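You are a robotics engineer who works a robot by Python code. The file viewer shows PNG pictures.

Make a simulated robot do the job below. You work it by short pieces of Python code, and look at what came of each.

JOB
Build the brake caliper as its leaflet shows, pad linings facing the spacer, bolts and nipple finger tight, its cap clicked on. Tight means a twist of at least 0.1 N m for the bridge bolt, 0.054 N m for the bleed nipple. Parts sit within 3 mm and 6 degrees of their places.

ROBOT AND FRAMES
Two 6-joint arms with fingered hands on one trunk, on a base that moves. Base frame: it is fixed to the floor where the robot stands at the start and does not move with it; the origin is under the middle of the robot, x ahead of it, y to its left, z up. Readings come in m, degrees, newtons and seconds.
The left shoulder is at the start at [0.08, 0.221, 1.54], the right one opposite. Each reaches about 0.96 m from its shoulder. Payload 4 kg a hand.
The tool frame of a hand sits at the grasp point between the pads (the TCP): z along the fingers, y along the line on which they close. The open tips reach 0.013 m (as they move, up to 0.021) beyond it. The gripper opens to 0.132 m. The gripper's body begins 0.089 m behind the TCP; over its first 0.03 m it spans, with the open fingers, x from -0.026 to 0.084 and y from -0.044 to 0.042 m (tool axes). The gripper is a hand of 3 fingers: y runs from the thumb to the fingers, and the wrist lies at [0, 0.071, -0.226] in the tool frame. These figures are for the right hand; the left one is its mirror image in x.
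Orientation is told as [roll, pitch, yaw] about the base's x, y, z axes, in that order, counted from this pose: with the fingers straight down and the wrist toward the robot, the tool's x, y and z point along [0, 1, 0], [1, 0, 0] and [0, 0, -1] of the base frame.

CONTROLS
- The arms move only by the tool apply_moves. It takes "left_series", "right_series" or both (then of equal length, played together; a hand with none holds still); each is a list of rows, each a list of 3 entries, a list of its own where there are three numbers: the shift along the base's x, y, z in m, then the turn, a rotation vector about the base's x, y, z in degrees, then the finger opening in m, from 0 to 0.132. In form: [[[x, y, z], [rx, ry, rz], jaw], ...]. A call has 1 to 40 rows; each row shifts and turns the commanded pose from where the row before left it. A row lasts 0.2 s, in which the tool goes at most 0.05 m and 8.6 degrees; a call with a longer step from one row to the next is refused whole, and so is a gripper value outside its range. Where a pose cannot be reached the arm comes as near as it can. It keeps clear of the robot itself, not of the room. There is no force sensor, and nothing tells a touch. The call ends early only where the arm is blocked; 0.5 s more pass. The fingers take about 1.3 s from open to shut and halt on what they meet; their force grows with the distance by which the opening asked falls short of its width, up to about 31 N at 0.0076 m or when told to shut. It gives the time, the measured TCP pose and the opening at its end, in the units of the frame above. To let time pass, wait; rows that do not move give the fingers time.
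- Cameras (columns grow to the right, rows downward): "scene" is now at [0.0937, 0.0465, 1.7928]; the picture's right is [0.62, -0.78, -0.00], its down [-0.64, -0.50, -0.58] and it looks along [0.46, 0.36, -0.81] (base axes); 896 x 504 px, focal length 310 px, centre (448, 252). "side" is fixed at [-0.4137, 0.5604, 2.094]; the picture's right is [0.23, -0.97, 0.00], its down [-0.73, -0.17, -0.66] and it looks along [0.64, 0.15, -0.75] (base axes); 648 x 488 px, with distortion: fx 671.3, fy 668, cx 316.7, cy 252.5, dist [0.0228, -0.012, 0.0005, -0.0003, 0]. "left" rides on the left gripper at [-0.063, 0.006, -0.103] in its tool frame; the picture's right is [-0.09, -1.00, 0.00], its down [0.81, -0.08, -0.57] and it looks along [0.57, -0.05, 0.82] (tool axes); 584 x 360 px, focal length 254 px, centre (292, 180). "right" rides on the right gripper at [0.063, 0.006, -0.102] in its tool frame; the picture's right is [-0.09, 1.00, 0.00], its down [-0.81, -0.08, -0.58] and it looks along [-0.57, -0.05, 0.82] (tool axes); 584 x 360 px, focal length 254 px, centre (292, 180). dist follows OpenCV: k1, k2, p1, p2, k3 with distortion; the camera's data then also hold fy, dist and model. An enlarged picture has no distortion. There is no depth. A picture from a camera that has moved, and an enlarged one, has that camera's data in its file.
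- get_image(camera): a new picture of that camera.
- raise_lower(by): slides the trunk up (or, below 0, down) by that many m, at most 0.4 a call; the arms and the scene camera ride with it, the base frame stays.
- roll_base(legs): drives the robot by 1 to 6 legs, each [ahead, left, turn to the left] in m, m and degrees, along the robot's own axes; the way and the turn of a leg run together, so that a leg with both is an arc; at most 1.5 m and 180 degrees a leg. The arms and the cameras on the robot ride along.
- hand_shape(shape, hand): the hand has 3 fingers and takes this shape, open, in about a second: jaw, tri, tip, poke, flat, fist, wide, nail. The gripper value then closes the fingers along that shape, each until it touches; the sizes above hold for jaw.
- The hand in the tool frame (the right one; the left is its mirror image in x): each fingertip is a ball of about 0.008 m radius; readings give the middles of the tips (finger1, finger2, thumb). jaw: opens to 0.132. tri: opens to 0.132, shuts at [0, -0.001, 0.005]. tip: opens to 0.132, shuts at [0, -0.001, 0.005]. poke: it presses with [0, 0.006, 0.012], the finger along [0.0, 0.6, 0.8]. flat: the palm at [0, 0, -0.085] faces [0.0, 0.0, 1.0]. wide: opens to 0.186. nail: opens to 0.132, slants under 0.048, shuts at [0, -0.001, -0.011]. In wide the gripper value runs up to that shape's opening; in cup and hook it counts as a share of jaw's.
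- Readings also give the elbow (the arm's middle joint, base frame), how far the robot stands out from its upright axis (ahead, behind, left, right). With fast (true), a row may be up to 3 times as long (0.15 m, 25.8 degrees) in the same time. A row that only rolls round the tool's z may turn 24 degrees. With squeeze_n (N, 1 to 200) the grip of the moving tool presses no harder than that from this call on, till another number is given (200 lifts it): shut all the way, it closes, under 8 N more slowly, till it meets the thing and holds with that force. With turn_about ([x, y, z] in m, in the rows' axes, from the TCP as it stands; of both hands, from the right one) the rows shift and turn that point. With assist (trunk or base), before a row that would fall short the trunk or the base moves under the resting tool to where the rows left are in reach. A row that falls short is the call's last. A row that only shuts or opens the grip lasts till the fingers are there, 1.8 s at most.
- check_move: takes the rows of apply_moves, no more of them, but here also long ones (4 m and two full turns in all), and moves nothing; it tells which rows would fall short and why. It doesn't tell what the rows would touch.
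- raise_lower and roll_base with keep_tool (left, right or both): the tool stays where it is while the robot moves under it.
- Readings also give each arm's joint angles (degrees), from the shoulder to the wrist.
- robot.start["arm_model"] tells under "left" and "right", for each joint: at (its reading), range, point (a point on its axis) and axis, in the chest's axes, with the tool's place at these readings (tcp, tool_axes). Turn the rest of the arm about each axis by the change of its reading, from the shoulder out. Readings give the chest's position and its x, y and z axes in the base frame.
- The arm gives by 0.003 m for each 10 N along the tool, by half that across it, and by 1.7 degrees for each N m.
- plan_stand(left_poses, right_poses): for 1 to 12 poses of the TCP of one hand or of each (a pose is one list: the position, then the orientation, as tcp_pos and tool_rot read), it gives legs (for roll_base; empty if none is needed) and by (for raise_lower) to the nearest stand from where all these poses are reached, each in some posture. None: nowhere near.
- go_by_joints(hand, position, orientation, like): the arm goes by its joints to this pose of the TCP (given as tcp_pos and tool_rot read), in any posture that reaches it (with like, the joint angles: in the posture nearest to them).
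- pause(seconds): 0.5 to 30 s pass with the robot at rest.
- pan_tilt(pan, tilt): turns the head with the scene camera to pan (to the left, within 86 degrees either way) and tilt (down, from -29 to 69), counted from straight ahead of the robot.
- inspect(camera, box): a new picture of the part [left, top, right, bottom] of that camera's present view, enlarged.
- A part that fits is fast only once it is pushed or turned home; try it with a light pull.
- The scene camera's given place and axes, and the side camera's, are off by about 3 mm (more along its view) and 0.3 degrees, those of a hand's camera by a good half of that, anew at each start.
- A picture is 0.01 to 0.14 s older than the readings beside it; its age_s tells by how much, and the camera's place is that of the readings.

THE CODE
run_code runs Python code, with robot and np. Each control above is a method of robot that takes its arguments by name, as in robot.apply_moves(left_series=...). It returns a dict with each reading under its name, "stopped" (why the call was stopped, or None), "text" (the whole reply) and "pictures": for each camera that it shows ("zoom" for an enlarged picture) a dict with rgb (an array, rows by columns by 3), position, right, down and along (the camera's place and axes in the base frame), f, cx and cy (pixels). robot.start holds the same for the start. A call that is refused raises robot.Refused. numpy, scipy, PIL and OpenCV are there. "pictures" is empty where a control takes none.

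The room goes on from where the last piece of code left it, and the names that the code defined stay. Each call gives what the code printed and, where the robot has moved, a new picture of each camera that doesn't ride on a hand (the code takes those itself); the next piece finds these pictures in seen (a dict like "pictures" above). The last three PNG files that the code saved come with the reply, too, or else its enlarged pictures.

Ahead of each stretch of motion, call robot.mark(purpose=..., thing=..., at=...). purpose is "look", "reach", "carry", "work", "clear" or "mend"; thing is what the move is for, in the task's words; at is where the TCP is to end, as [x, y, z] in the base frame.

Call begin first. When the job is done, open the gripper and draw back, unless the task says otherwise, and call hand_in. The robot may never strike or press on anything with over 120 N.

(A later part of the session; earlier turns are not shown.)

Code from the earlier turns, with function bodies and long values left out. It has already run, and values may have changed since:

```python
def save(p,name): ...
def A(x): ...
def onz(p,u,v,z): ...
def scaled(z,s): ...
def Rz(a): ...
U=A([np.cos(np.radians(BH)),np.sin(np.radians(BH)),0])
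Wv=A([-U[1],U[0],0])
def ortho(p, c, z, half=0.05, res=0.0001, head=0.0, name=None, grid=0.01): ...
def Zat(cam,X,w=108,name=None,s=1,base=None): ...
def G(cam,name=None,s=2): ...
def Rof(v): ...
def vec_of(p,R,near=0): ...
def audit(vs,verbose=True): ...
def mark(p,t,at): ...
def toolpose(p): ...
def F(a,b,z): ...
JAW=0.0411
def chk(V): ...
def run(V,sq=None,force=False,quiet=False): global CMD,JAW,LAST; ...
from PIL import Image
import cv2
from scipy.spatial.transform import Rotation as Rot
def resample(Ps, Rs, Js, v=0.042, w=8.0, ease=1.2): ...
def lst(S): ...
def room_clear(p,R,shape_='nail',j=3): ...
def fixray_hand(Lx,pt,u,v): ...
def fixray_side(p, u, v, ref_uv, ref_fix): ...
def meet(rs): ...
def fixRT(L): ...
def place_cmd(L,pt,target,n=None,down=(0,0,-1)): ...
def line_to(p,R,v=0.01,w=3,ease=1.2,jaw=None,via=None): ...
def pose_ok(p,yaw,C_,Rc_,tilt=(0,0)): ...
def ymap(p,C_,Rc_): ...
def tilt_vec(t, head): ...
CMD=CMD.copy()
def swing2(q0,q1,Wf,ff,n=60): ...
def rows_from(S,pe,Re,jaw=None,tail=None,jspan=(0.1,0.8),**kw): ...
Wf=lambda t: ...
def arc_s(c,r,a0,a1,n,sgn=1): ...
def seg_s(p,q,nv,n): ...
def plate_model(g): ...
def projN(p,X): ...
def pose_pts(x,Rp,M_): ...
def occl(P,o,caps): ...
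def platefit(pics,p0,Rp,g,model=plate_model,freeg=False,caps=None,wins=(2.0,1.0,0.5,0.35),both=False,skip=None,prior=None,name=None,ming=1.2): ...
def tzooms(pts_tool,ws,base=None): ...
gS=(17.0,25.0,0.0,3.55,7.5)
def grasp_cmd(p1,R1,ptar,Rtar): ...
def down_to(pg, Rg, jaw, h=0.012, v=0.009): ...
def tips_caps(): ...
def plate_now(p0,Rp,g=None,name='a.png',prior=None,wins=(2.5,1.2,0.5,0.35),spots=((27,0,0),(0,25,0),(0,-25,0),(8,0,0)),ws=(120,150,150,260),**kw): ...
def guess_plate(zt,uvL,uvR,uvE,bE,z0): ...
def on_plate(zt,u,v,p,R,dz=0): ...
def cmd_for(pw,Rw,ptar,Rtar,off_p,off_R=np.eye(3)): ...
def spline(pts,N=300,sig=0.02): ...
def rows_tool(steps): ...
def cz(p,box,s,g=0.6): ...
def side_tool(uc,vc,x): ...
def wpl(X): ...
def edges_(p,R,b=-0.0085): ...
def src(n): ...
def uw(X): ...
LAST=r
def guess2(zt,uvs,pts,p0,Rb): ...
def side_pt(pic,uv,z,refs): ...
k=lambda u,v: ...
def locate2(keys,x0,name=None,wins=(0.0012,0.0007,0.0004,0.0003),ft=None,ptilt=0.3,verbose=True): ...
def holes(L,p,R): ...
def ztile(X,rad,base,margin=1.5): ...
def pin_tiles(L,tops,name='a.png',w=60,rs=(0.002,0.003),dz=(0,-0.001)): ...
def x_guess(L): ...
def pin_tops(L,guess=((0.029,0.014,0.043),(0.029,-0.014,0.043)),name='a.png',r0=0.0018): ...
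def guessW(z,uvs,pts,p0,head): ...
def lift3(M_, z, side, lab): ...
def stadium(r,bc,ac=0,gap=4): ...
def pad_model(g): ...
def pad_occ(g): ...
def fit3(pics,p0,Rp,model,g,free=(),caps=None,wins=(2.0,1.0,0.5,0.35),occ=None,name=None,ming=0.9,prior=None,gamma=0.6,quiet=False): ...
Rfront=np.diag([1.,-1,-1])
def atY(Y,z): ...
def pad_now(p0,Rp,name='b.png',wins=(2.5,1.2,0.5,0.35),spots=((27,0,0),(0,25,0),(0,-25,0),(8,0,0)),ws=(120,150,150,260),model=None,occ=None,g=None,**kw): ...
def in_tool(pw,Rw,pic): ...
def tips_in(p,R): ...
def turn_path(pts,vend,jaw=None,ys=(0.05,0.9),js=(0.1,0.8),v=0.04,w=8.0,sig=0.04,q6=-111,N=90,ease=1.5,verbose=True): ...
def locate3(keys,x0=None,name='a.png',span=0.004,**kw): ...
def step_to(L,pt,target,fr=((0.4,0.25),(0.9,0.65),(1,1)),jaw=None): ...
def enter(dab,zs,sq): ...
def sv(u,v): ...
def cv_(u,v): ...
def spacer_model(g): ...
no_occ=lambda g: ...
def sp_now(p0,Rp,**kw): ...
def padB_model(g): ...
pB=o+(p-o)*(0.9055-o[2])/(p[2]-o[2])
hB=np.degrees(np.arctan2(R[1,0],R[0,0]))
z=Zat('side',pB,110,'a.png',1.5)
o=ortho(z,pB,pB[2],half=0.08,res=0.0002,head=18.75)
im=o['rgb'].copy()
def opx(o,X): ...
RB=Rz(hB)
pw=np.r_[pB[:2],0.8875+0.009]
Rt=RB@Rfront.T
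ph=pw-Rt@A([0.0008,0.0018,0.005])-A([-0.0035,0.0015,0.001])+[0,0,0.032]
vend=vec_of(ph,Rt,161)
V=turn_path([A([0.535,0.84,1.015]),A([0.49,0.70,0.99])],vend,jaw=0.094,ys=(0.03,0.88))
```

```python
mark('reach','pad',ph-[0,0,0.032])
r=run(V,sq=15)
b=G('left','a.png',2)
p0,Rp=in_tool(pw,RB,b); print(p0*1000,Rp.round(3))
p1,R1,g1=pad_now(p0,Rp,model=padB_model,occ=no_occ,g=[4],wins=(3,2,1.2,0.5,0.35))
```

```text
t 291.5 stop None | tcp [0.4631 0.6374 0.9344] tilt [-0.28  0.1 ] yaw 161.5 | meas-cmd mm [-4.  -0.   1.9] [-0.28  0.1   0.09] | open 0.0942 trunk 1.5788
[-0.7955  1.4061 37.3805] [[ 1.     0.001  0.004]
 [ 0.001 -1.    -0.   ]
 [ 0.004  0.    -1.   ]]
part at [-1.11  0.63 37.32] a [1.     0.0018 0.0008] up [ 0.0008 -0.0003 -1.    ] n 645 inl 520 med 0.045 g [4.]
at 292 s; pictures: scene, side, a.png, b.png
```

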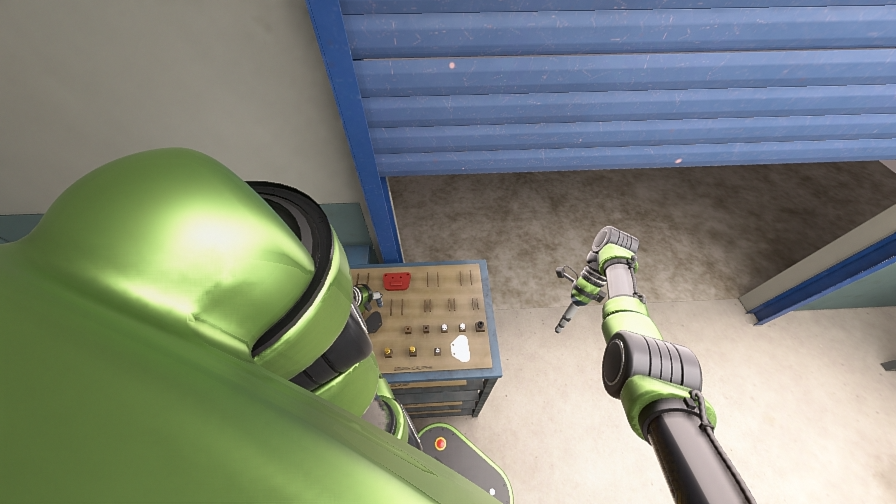

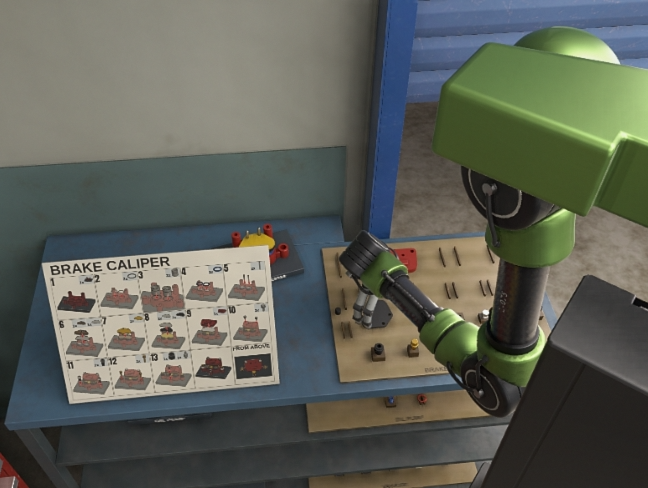

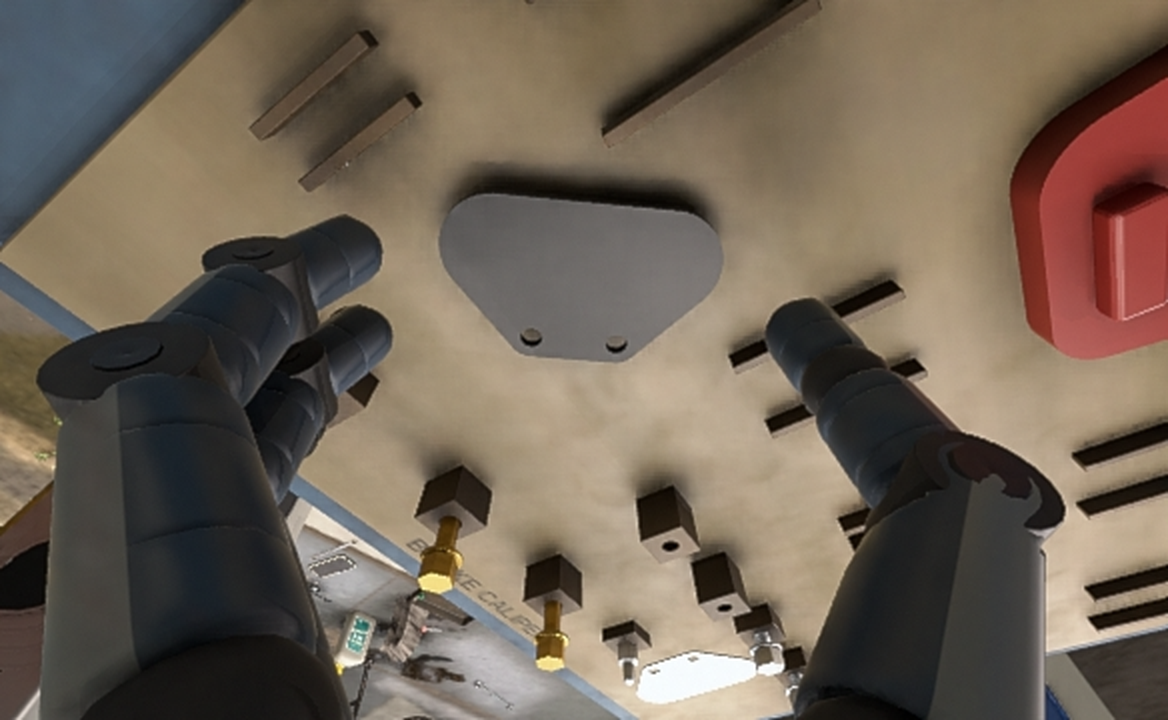

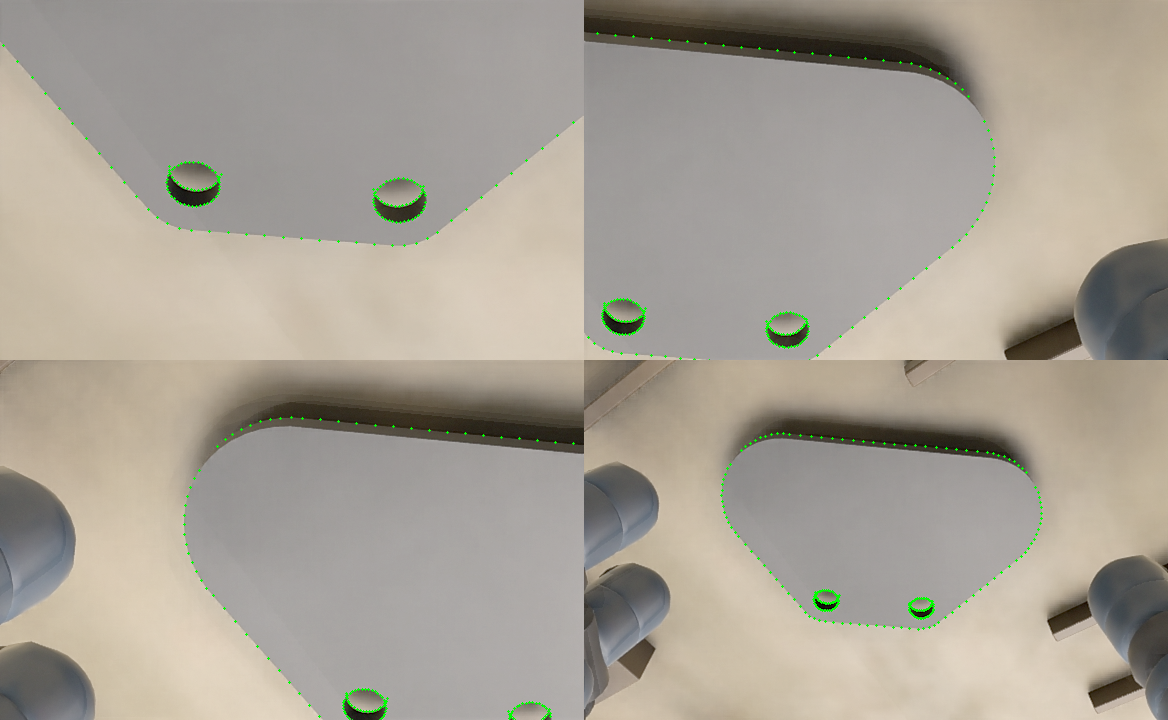

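```python
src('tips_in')
Rtar=Rot.from_rotvec([np.radians(0.5),0,0]).as_matrix()@Rfront
# check: thumb (y=-55) should be lower relative to the part
for y,zt in ((55,5),(-55,4)):
    print(y,(Rtar.T@(A([0,y,zt])-A([0.8,2.2,4.0]))).round(2))
```

```text
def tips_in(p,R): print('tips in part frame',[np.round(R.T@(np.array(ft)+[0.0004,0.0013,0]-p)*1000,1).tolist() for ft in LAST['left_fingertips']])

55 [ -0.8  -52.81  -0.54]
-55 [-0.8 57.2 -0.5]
at 292 s; pictures: none, as the robot has not moved
```

```python
pg,Rg=grasp_cmd(p1,R1,A([0.0008,0.0022,0.0040]),Rtar)
V=down_to(pg,Rg,0.092,h=0.012,v=0.009); print(V.round(4))
r=run(V,sq=15)
p1,R1,g1=pad_now(A([0.0008,0.0022,0.0042]),Rtar,model=padB_model,occ=no_occ,g=[4],wins=(2,1.2,0.5,0.35))
tips_in(p1,R1); print(LAST['left_fingertips'])
```

```text
[[  0.4674   0.6377   0.9289   0.0353   0.0801 161.3915   0.0937]
 [  0.4683   0.6382   0.9202   0.1201   0.2722 161.3489   0.0928]
 [  0.4691   0.6387   0.9115   0.205    0.4643 161.3062   0.092 ]
 [  0.4692   0.6387   0.9028   0.2087   0.4726 161.3044   0.092 ]
 [  0.4692   0.6387   0.8992   0.2087   0.4726 161.3044   0.092 ]]
t 292.9 stop None | tcp [0.4652 0.6403 0.9016] tilt [-0.    0.32] yaw 161.6 | meas-cmd mm [-4.   1.6  2.4] [-0.21 -0.16  0.3 ] | open 0.0925 trunk 1.5788
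part at [3.24 2.76 6.  ] a [0.9995 0.0017 0.0331] up [ 0.0331  0.0044 -0.9994] n 396 inl 197 med 0.12 g [4.]
tips in part frame [[-15.7, -52.4, 1.4], [9.1, -52.2, 2.1], [-3.0, 56.8, 1.7]]
[[-0.0129, 0.0538, 0.0043], [0.0119, 0.0537, 0.0044], [0.0, -0.0553, 0.004]]
at 293 s; pictures: scene, side, b.png
```

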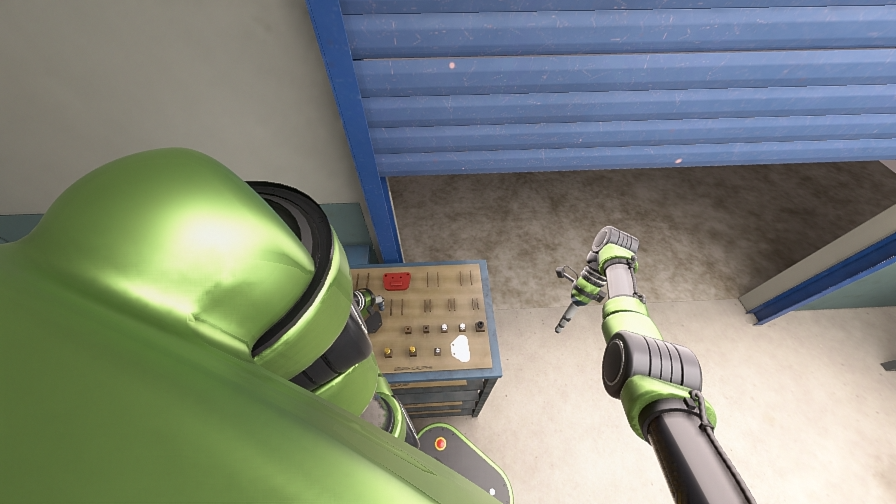

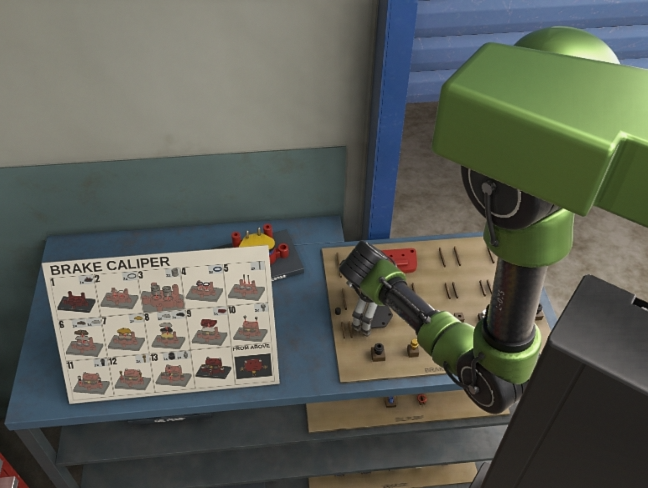

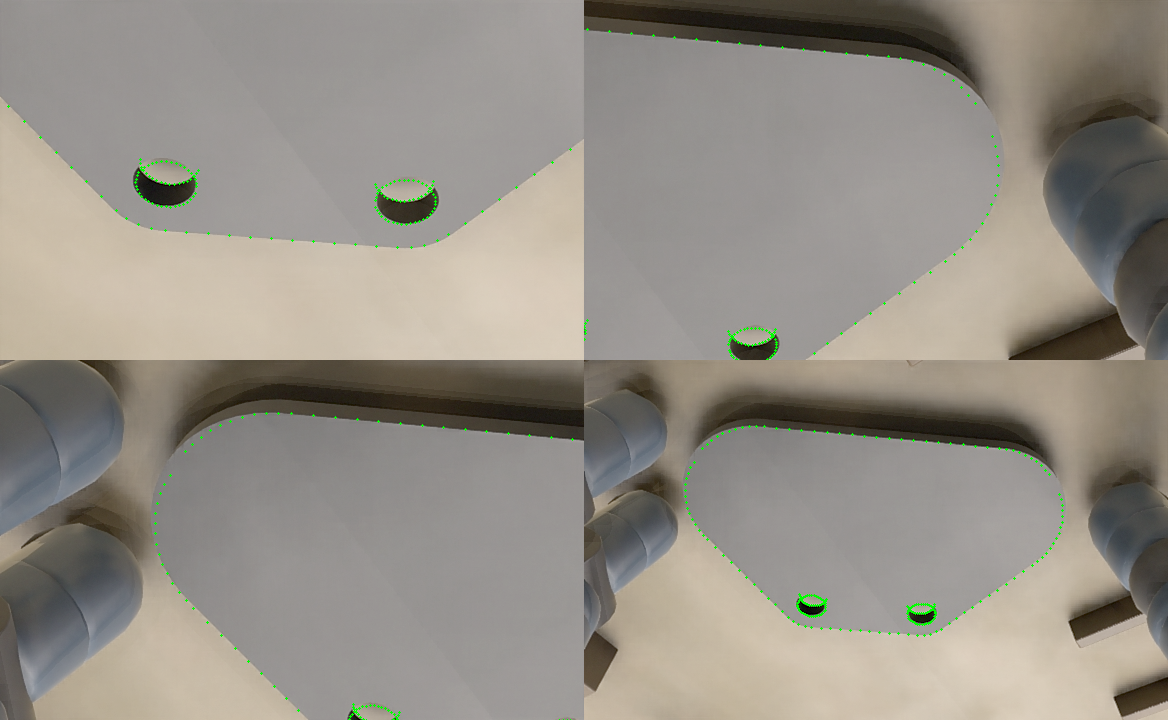

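```python
def padB_top(g):
    M_,lab=plate_model(gS); parts=[lift3(M_[lab!='front'],0,1,'top'),lift3(M_[lab=='hole'],0,-1,'top'),lift3(M_[lab=='hole'],-g[0],-1,'bot')]
    return np.vstack([x for x,_ in parts]),np.array(sum([l for _,l in parts],[]))
for z0 in (0.0045,0.0055):
    p1,R1,g1=pad_now(A([0.0015,0.0028,z0]),Rtar,model=padB_model,occ=no_occ,g=[4],wins=(1.0,0.7,0.5,0.35))
    tips_in(p1,R1)
```

```text
part at [1.26 2.82 5.13] a [ 1.      0.0015 -0.0015] up [-0.0015  0.0049 -1.    ] n 548 inl 432 med 0.04 g [4.]
tips in part frame [[-13.7, -52.3, 1.1], [11.1, -52.2, 1.0], [-0.9, 56.8, 0.9]]
part at [1.26 2.81 5.13] a [ 1.      0.002  -0.0012] up [-0.0012  0.0045 -1.    ] n 542 inl 430 med 0.042 g [4.]
tips in part frame [[-13.7, -52.3, 1.1], [11.1, -52.2, 1.0], [-1.0, 56.8, 0.9]]
at 293 s; pictures: b.png
```

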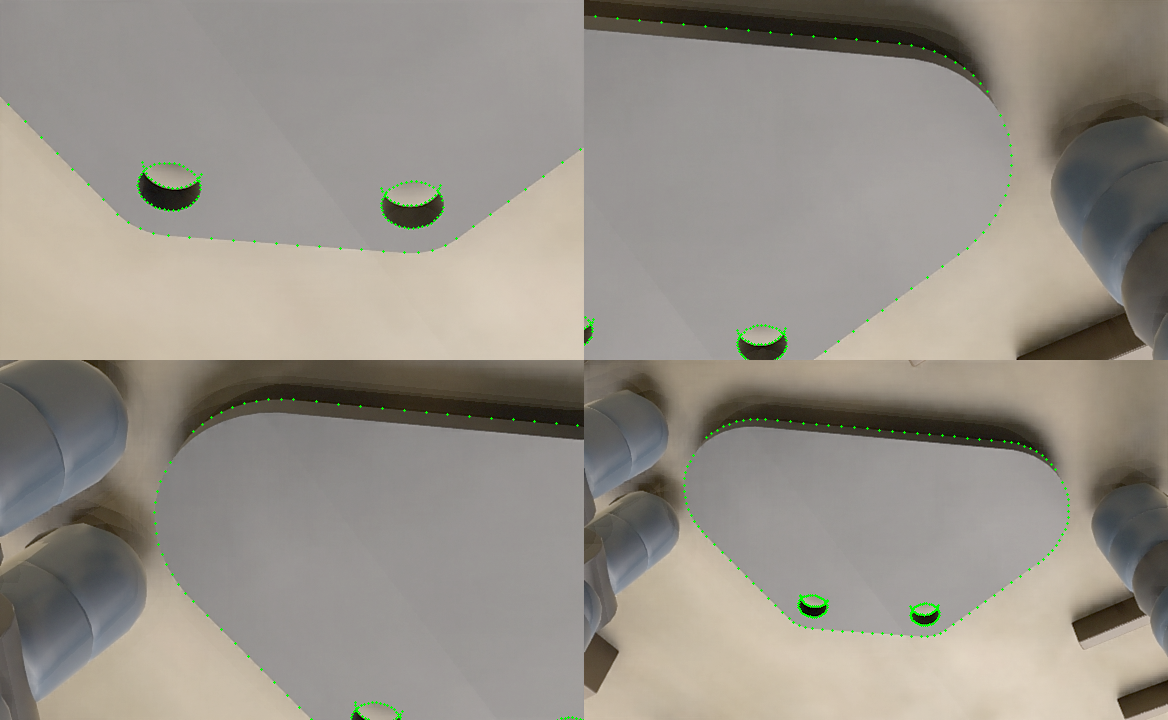

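```python
V=rows_tool([(0.5,0.3,0.3,0.084),(0.8,0.5,0.5,0.078),(0.8,0.5,0.5,0.069)])
r=run(V,sq=15)
p1,R1,g1=pad_now(p1-A([0.0006,0.0004,0.0002]),R1,model=padB_model,occ=no_occ,g=[4],wins=(1.0,0.7,0.5,0.35))
tips_in(p1,R1); print(LAST['left_fingertips'])
```

```text
t 294.0 stop None | tcp [0.4655 0.6395 0.902 ] tilt [0.03 0.41] yaw 161.4 | meas-cmd mm [-2.9  1.4  3.3] [-0.18 -0.06  0.1 ] | open 0.0739 trunk 1.5788
part at [1.02 3.28 5.39] a [ 1.      0.0037 -0.0044] up [-0.0044  0.0027 -1.    ] n 463 inl 349 med 0.045 g [4.]
tips in part frame [[-11.9, -42.5, 0.9], [11.0, -44.8, 0.8], [-0.8, 46.4, 1.0]]
[[-0.0114, 0.0444, 0.0047], [0.0115, 0.0468, 0.0047], [0.0, -0.0444, 0.0043]]
at 294 s; pictures: scene, side, b.png
```

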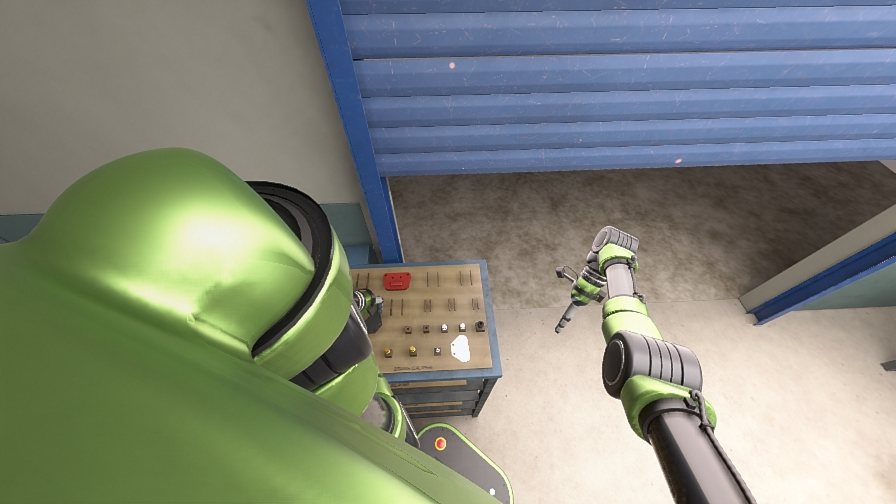

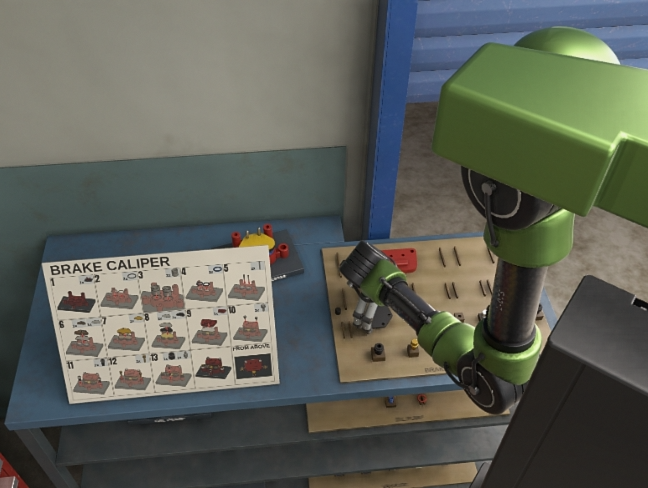

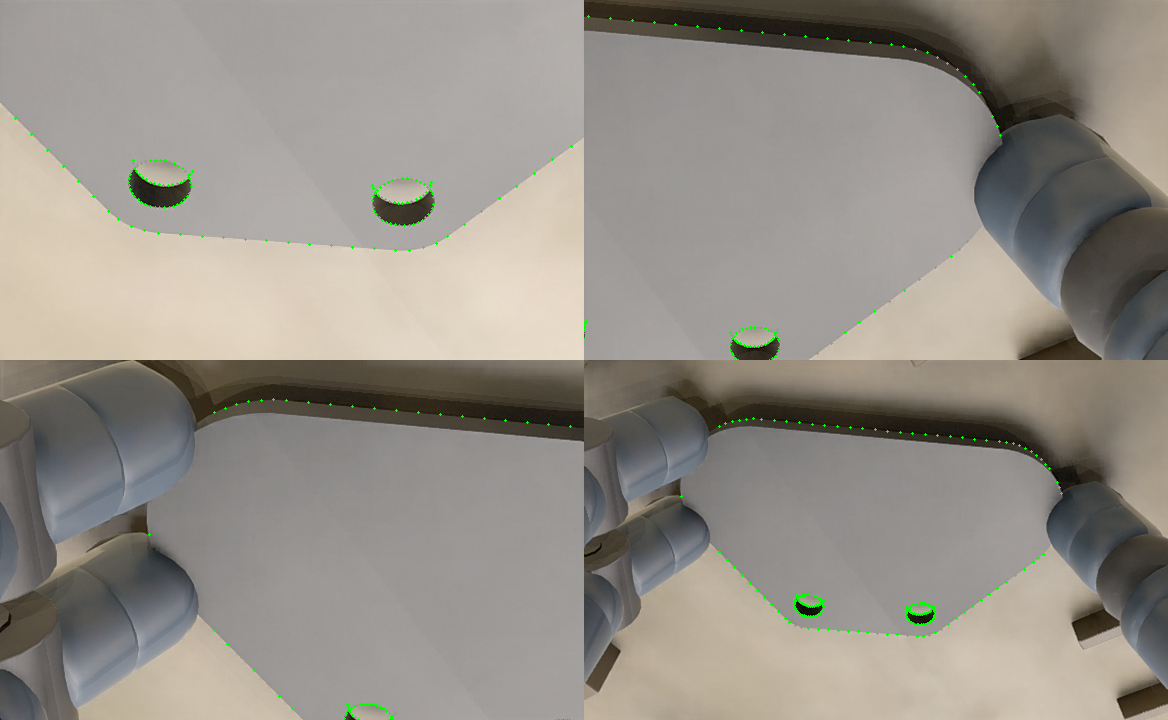

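```python
mark('carry','pad',F(0,0,0.0313+0.005))
V=np.array([np.r_[CMD[:3]+[0,0,z/1000],CMD[3:],JAW] for z in (1,2.5,4.5,7.5,11.5,16,20)])
r=run(V,sq=15)
p2,R2,g1=pad_now(p1,R1,model=padB_model,occ=no_occ,g=[4],wins=(1.0,0.7,0.5,0.35))
tips_in(p2,R2); print(LAST['left_fingertips'])
```

```text
t 296.0 stop None | tcp [0.465  0.6397 0.9189] tilt [0.   0.32] yaw 161.4 | meas-cmd mm [-3.4  1.6  0.2] [-0.21 -0.16  0.1 ] | open 0.0705 trunk 1.5788
part at [1.42 3.24 6.47] a [ 0.9991  0.0283 -0.0302] up [-0.0296 -0.0208 -0.9993] n 163 inl 74 med 0.135 g [4.]
tips in part frame [[-11.1, -39.5, 2.2], [12.1, -39.4, 0.0], [-1.4, 42.9, 4.4]]
[[-0.0113, 0.0411, 0.0038], [0.012, 0.0417, 0.0053], [0.0007, -0.0411, 0.003]]
at 296 s; pictures: scene, side, b.png
```

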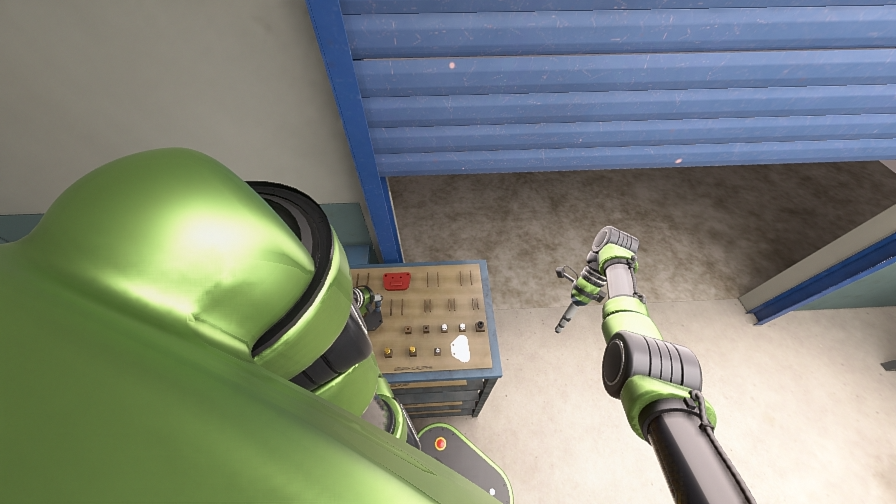

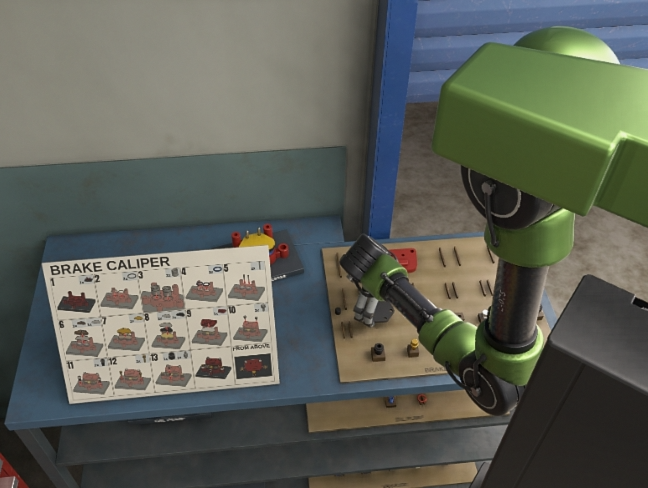

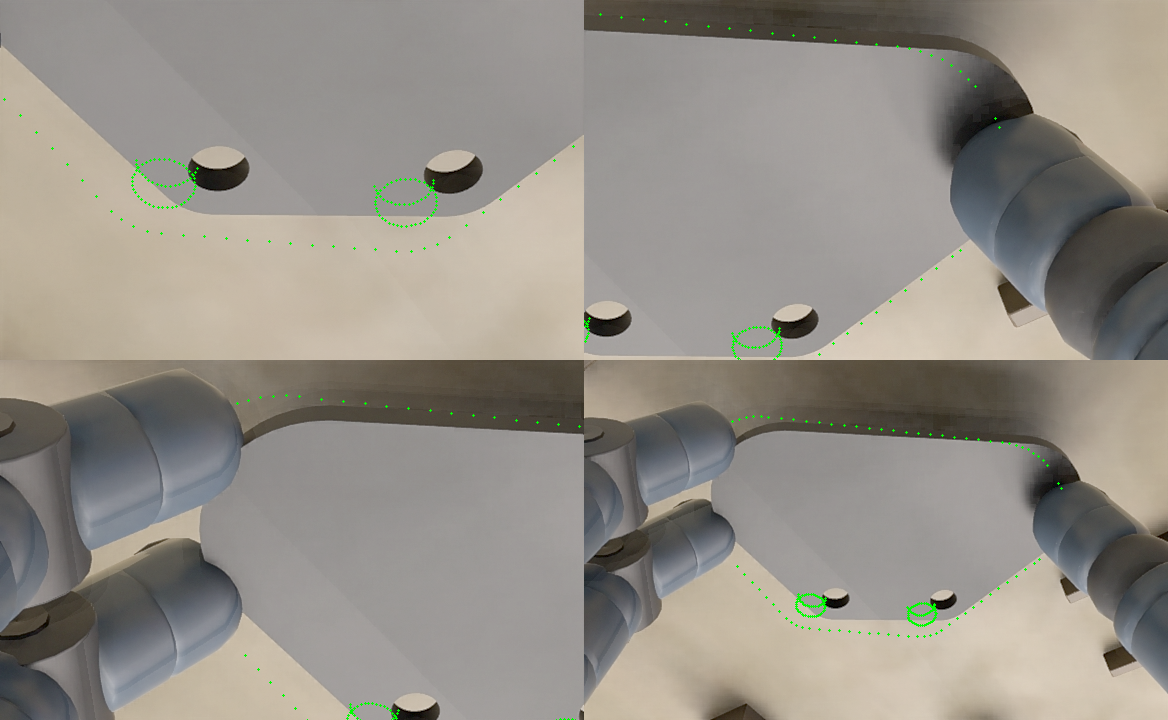

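```python
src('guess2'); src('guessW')
b=G('left','a.png',2)
zt=tzooms([A([0.012,0,0.008])],[260],b)[0]; save(scaled(zt,2),'b.png')
sz=Zat('side',A([0.465,0.64,0.92]),108,'c.png',1.5)
```

```text
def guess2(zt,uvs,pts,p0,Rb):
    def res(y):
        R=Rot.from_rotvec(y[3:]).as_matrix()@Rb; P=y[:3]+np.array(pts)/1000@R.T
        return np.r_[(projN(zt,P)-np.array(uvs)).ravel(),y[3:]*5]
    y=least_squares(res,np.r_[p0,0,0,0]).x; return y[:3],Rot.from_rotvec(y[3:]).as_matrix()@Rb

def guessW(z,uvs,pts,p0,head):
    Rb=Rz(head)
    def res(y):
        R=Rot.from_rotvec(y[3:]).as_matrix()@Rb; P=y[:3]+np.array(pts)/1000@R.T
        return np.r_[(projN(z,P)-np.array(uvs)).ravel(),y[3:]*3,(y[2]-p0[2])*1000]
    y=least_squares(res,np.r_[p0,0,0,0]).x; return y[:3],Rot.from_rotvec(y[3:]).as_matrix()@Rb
at 296 s; pictures: a.png, b.png, c.png
```

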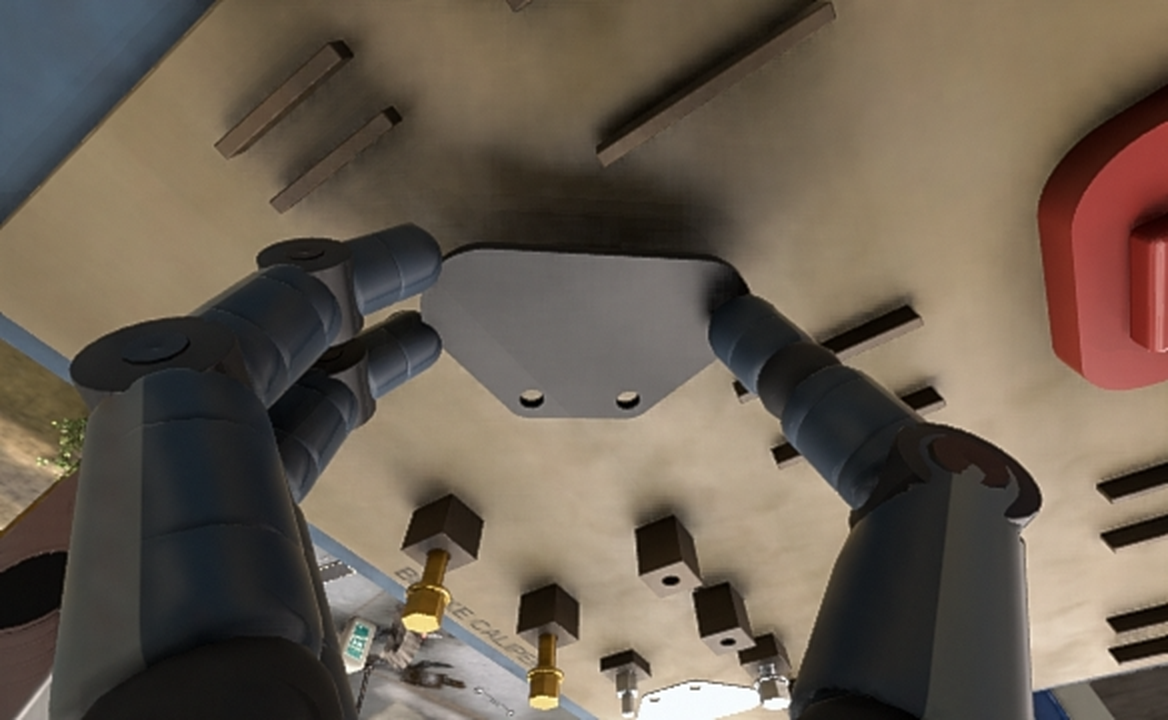

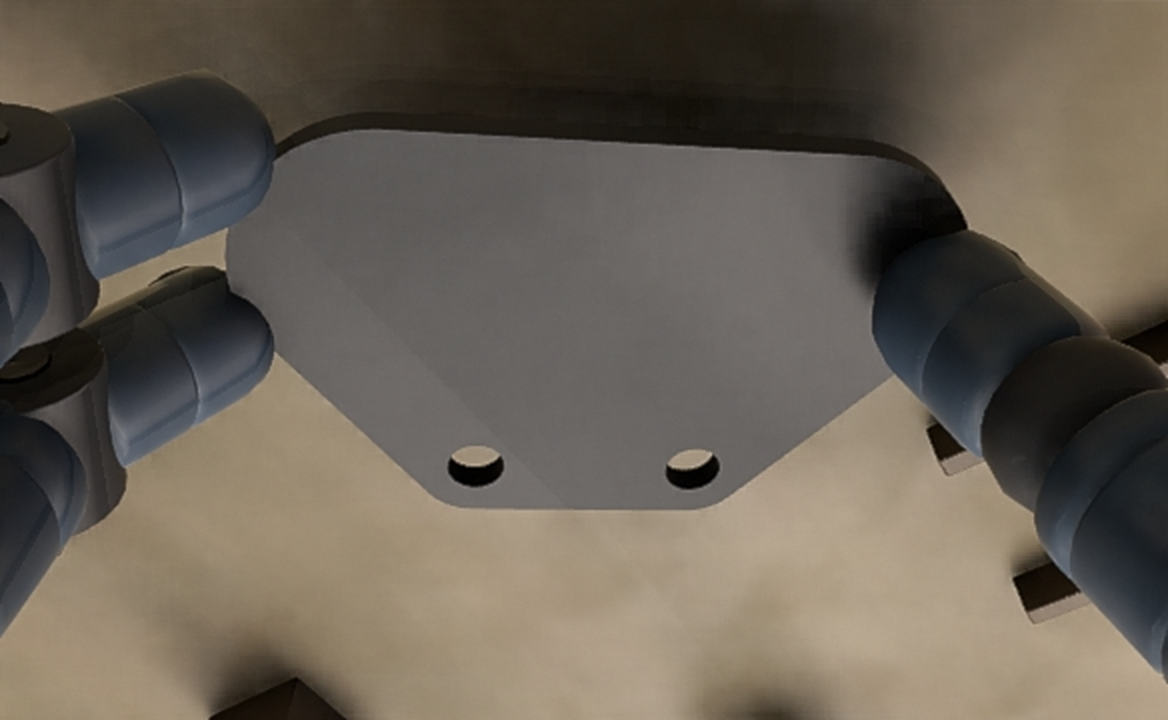

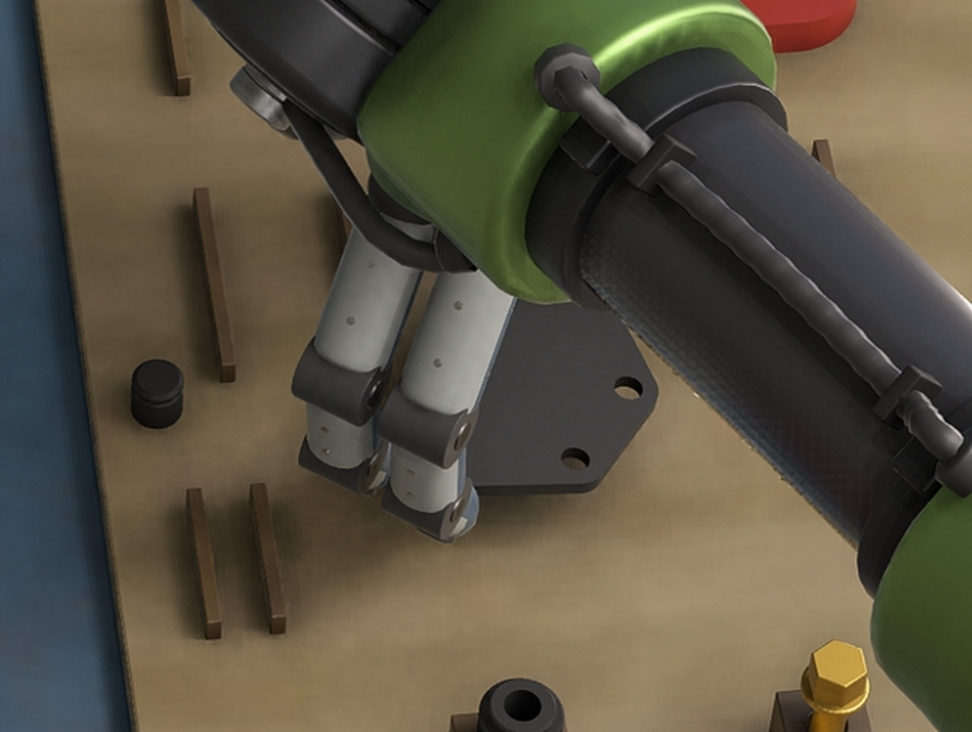

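```python
pg_,Rg_=guess2(zt,[(238,233.5),(346,235),(290,70.5)],[(29,-14,0),(29,14,0),(-17,0,0)],A([0.001,0,0.009]),Rfront)
print(pg_*1000,Rg_.round(3))
def padB_top(g):
    M_,lab=plate_model(gS); parts=[lift3(M_,0,1,'top'),lift3(M_[lab=='hole'],0,-1,'top'),lift3(M_[lab=='front'],0,-1,'top')]
    return np.vstack([x for x,_ in parts]),np.array(sum([l for _,l in parts],[]))
p2,R2,g1=pad_now(pg_,Rg_,model=padB_top,occ=no_occ,g=[4],wins=(2,1.5,1.0,0.7,0.5,0.35))
p2,R2,g1=pad_now(p2,R2,model=padB_model,occ=no_occ,g=[4],wins=(0.7,0.5,0.35))
tips_in(p2,R2)
```

```text
[ 2.5621  1.0419 10.4573] [[ 0.995 -0.096  0.036]
 [-0.097 -0.995  0.023]
 [ 0.034 -0.026 -0.999]]
part at [ 1.28 -2.15  8.52] a [0.9983 0.0112 0.0575] up [ 0.0583 -0.0954 -0.9937] n 396 inl 340 med 0.035 g [4.]
part at [ 1.36 -2.13  8.71] a [0.9985 0.01   0.0537] up [ 0.0544 -0.0947 -0.994 ] n 540 inl 400 med 0.053 g [4.]
tips in part frame [[-12.1, -44.9, 0.0], [11.3, -45.2, -0.3], [-0.9, 37.0, 9.2]]
at 296 s; pictures: b.png
```

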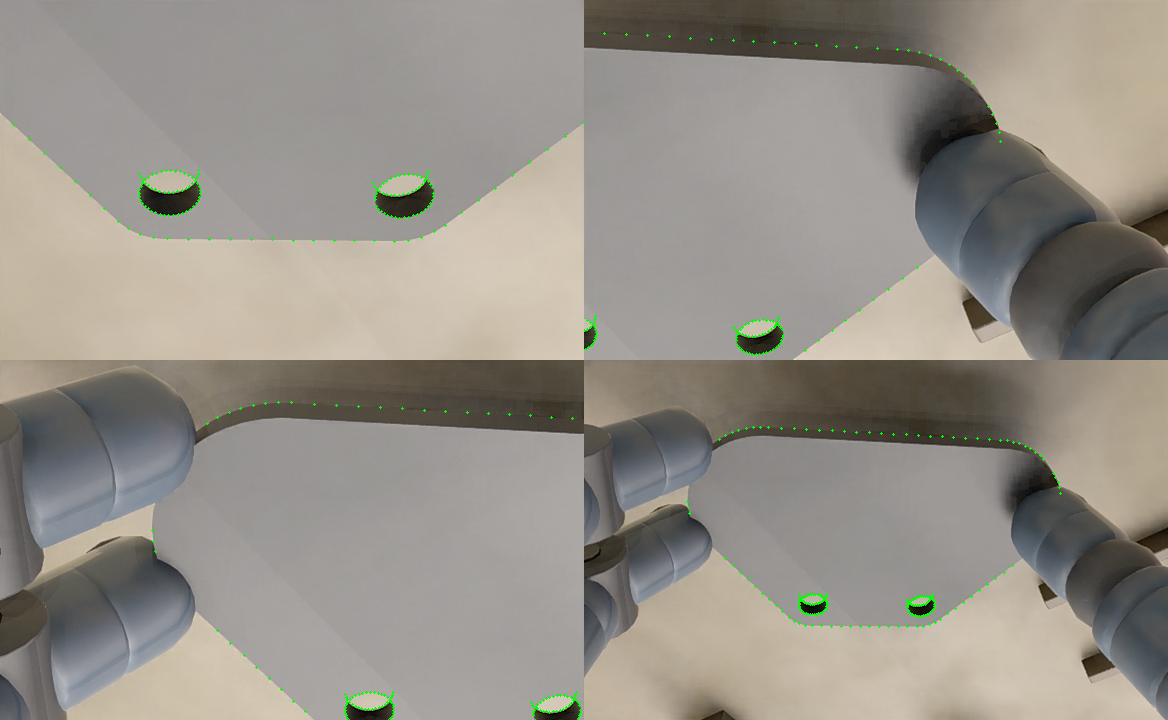

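```python
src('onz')
for uv in [(714,279),(856,266),(826,128),(700,205),(374,305),(343,132),(231,317)]:
    print(uv,uw(onz(z,uv[0],uv[1],0.9045)))
b=G('left')
for uv in [(911,311),(936,392),(775,447),(738,383),(603,150),(826,5)]:
    print(uv,uw(onz(b,uv[0]/2,uv[1]/2,0.8955)))
pT,RT=toolpose(b); pw2=pT+RT@p2; Rw2=RT@R2; print('pad',uw(pw2),Rw2.round(3))
```

```text
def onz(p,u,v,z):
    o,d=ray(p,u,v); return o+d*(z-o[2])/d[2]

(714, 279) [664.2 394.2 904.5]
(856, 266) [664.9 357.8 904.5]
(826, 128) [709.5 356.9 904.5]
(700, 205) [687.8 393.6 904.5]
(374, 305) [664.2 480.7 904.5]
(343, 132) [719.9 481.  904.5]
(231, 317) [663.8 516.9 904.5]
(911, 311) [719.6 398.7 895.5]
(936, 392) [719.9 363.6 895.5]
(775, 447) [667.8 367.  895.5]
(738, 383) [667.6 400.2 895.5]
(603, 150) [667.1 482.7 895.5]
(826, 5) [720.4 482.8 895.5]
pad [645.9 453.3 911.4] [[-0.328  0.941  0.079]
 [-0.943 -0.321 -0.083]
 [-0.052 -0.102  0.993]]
at 296 s; pictures: none, as the robot has not moved
```

```python
hw=np.degrees(np.arctan2(Rw2[1,0],Rw2[0,0])); Rw3=Rz(hw-25)
pw3=0.693*U+0.379*Wv+[0,0,0.8875+0.008+0.009]
dR=Rw3@Rw2.T
pc=CMD[:3]+(pw3-pw2)+(pw2-pT)-dR@(pw2-pT); Rc3=dR@Rof(CMD)
print(vec_of(pc,Rc3,CMD[5]))
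P,t=spline([CMD[:3],np.r_[pc[:2]*0.85+CMD[:2]*0.15,CMD[2]-0.0005],pc+[0,0,0.0035],pc],N=80,sig=0.003)
f=np.clip(t/t[-1]/0.6,0,1); rv=Rot.from_matrix(dR).as_rotvec()
V=resample(P,[Rot.from_rotvec(rv*x).as_matrix()@Rof(CMD) for x in f],np.full(80,JAW),v=0.009,w=4,ease=2.5)
print(V.round(4),audit(V))
```

```text
[  0.5376   0.5843   0.9114  -5.8536  -1.7627 136.1389]
[[  0.4698   0.6371   0.9187   0.0413   0.3662 160.539    0.069 ]
 [  0.4737   0.634    0.9186  -0.469    0.0607 158.2427   0.069 ]
 [  0.4803   0.6289   0.9186  -1.3455  -0.4023 154.4154   0.069 ]
 [  0.4869   0.6238   0.9185  -2.2509  -0.8057 150.5874   0.069 ]
 [  0.4935   0.6186   0.9185  -3.1813  -1.1478 146.7579   0.069 ]
 [  0.5001   0.6135   0.9184  -4.1324  -1.4269 142.9265   0.069 ]
 [  0.5067   0.6084   0.9183  -5.1001  -1.6418 139.0925   0.069 ]
 [  0.5134   0.6031   0.9183  -5.8536  -1.7627 136.1389   0.069 ]
 [  0.5205   0.5977   0.9182  -5.8536  -1.7627 136.1389   0.069 ]
 [  0.5275   0.5922   0.918   -5.8536  -1.7627 136.1389   0.069 ]
 [  0.5343   0.5869   0.916   -5.8536  -1.7627 136.1389   0.069 ]
 [  0.5375   0.5844   0.9132  -5.8536  -1.7627 136.1389   0.069 ]
 [  0.5376   0.5843   0.9114  -5.8536  -1.7627 136.1389   0.069 ]] {'joint': (29.698, 7), 'elbow': (89.936, 12), 'leaf': (0.122, 5), 'camleaf': (0.166, 0), 'post': (0.101, 12), 'wall': (0.181, 12)}
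at 296 s; pictures: none, as the robot has not moved
```

```python
mark('mend','pad',pc)
r=run(V,sq=15)
b=G('left','a.png',2)
p3,R3,g1=pad_now(p2,R2,model=padB_top,occ=no_occ,g=[4],wins=(1.5,1.0,0.7,0.5,0.35))
p3,R3,g1=pad_now(p3,R3,model=padB_model,occ=no_occ,g=[4],wins=(0.7,0.5,0.35))
tips_in(p3,R3); pT,RT=toolpose(b); print('pad',uw(pT+RT@p3),(RT@R3).round(3))
```

```text
t 299.0 stop None | tcp [0.5343 0.5848 0.913 ] tilt [-6.12 -1.47] yaw 136.14 | meas-cmd mm [-3.3  0.5  1.6] [-0.27  0.29  0.  ] | open 0.0706 trunk 1.5788
part at [ 1.2  -2.25  8.94] a [0.998  0.0143 0.0612] up [ 0.0624 -0.1036 -0.9927] n 406 inl 351 med 0.035 g [4.]
part at [ 1.29 -2.15  9.12] a [0.9983 0.0104 0.0581] up [ 0.0589 -0.0996 -0.9933] n 538 inl 409 med 0.046 g [4.]
tips in part frame [[-12.0, -44.9, 0.1], [11.3, -45.3, -0.1], [-0.9, 36.8, 9.8]]
pad [693.6 379.1 903.3] [[-0.7    0.714  0.004]
 [-0.714 -0.7   -0.006]
 [-0.001 -0.007  1.   ]]
at 299 s; pictures: scene, side, a.png, b.png
```

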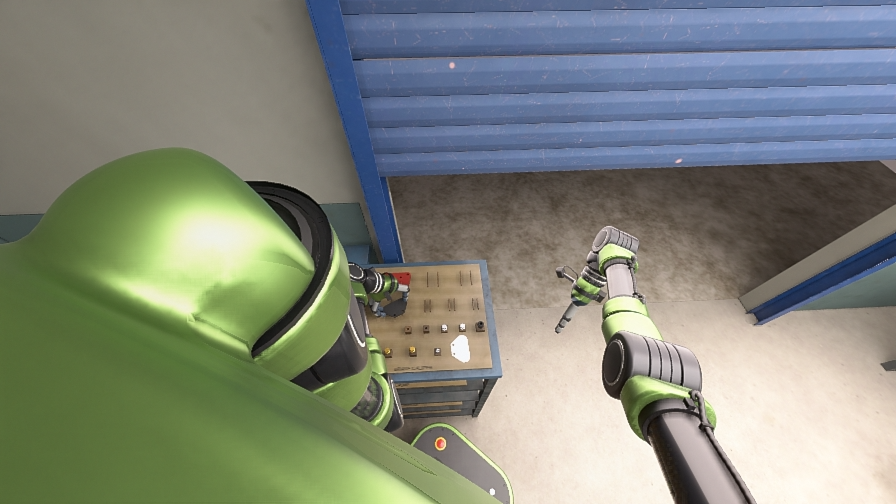

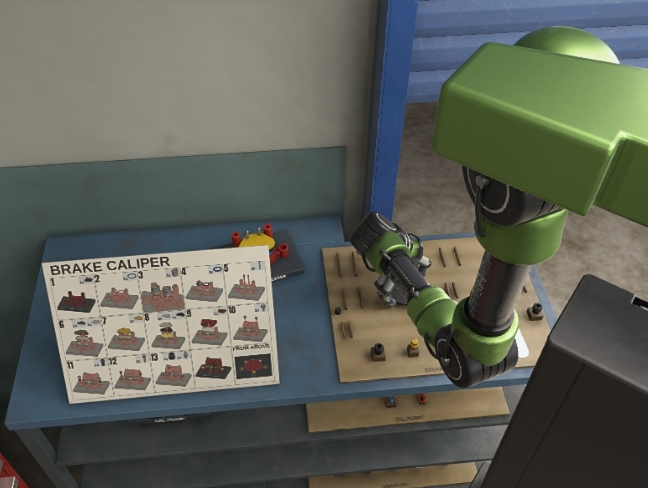

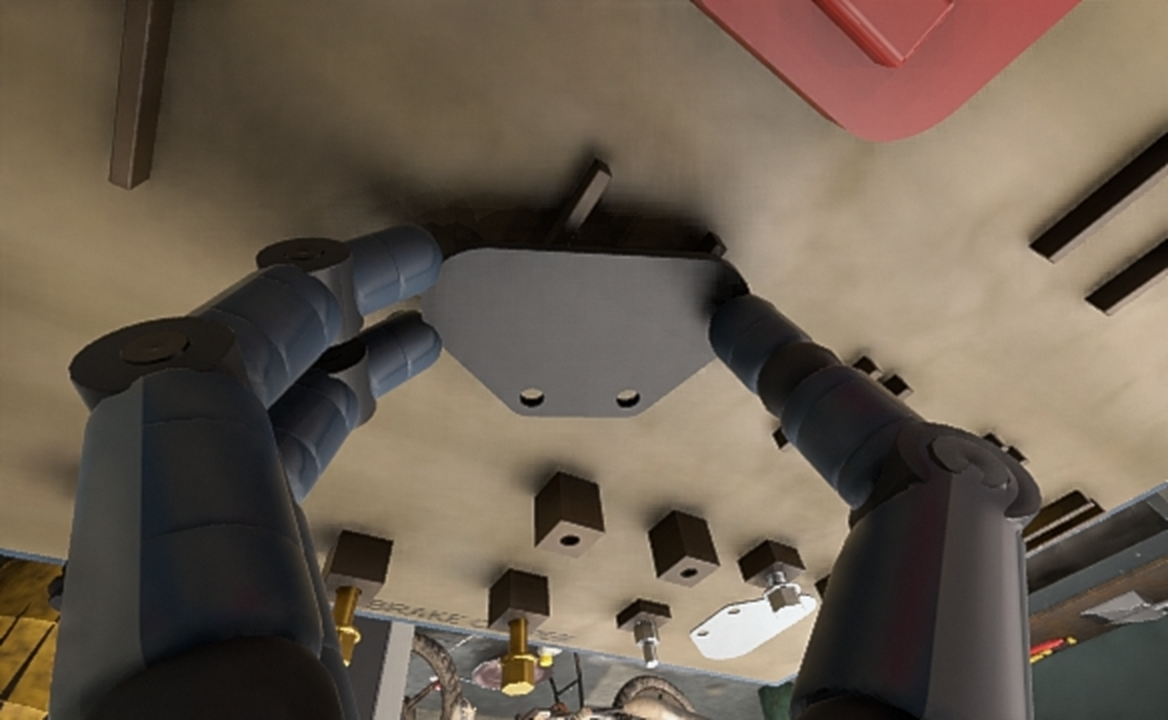

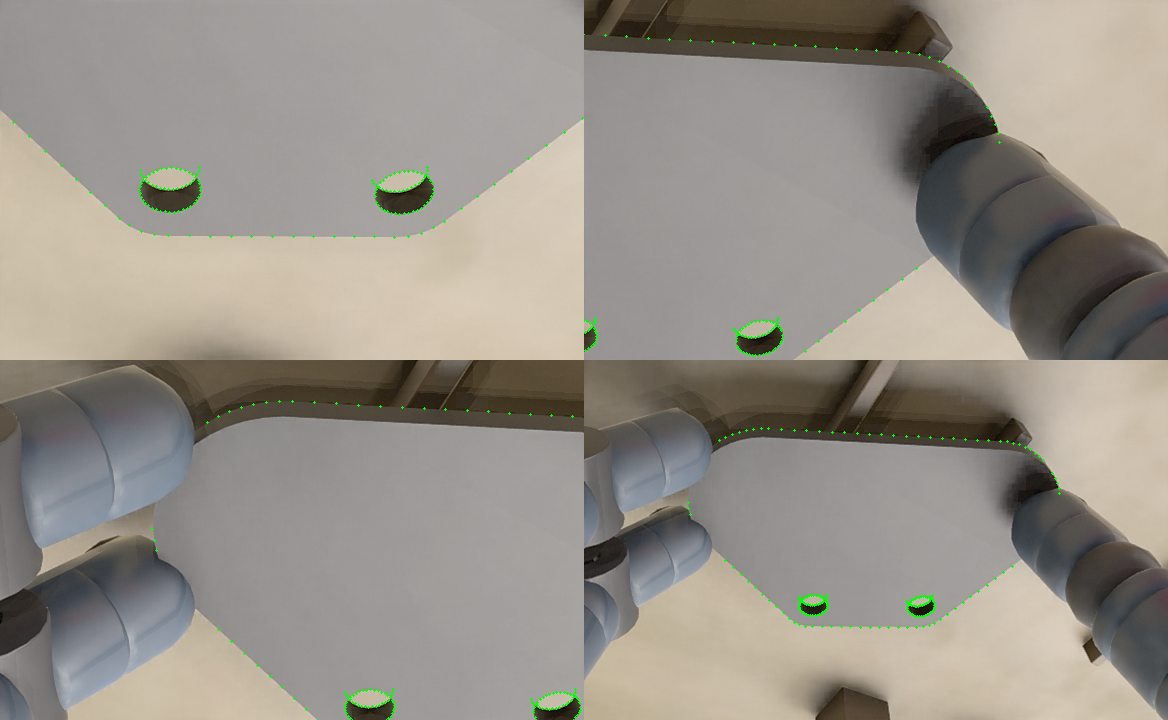

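```python
pg,Rg=grasp_cmd(p3+A([0,0,0.0005]),R3,A([0.0008,0.0024,0.0018]),Rfront)
vg=vec_of(pg,Rg,CMD[5]); print(vg)
c0=CMD.copy(); c1=c0.copy(); c1[2]-=0.0008
dxy=np.r_[vg[:2]-c0[:2],0,0,0,0]
V=np.array([np.r_[c1,0.069],np.r_[c1,0.080],np.r_[c1+dxy*0.6,0.094],np.r_[(c1+dxy+vg)/2,0.094],np.r_[vg,0.094]])
r=run(V,sq=15)
p4,R4,g1=pad_now(A([0.0008,0.0024,0.0018]),Rfront,model=padB_top,occ=no_occ,g=[4],wins=(2,1.5,1.0,0.7,0.5,0.35))
p4,R4,g1=pad_now(p4,R4,model=padB_model,occ=no_occ,g=[4],wins=(0.7,0.5,0.35))
tips_in(p4,R4)
```

```text
[  0.5409   0.5798   0.9039   0.548    0.0215 135.7156]
t 305.3 stop None | tcp [0.5367 0.5796 0.904 ] tilt [0.14 0.28] yaw 135.7 | meas-cmd mm [-4.2 -0.2  0.1] [-0.41  0.26 -0.02] | open 0.0936 trunk 1.5788
part at [0.01 2.07 0.01] a [ 1.      0.0066 -0.0005] up [-0.0005  0.002  -1.    ] n 399 inl 354 med 0.04 g [4.]
part at [0.02 2.11 0.03] a [ 1.      0.0056 -0.0022] up [-0.0022  0.0037 -1.    ] n 522 inl 407 med 0.042 g [4.]
tips in part frame [[-11.3, -53.8, -4.8], [12.4, -53.5, -4.4], [-0.5, 56.6, -4.1]]
at 305 s; pictures: scene, side, b.png
```

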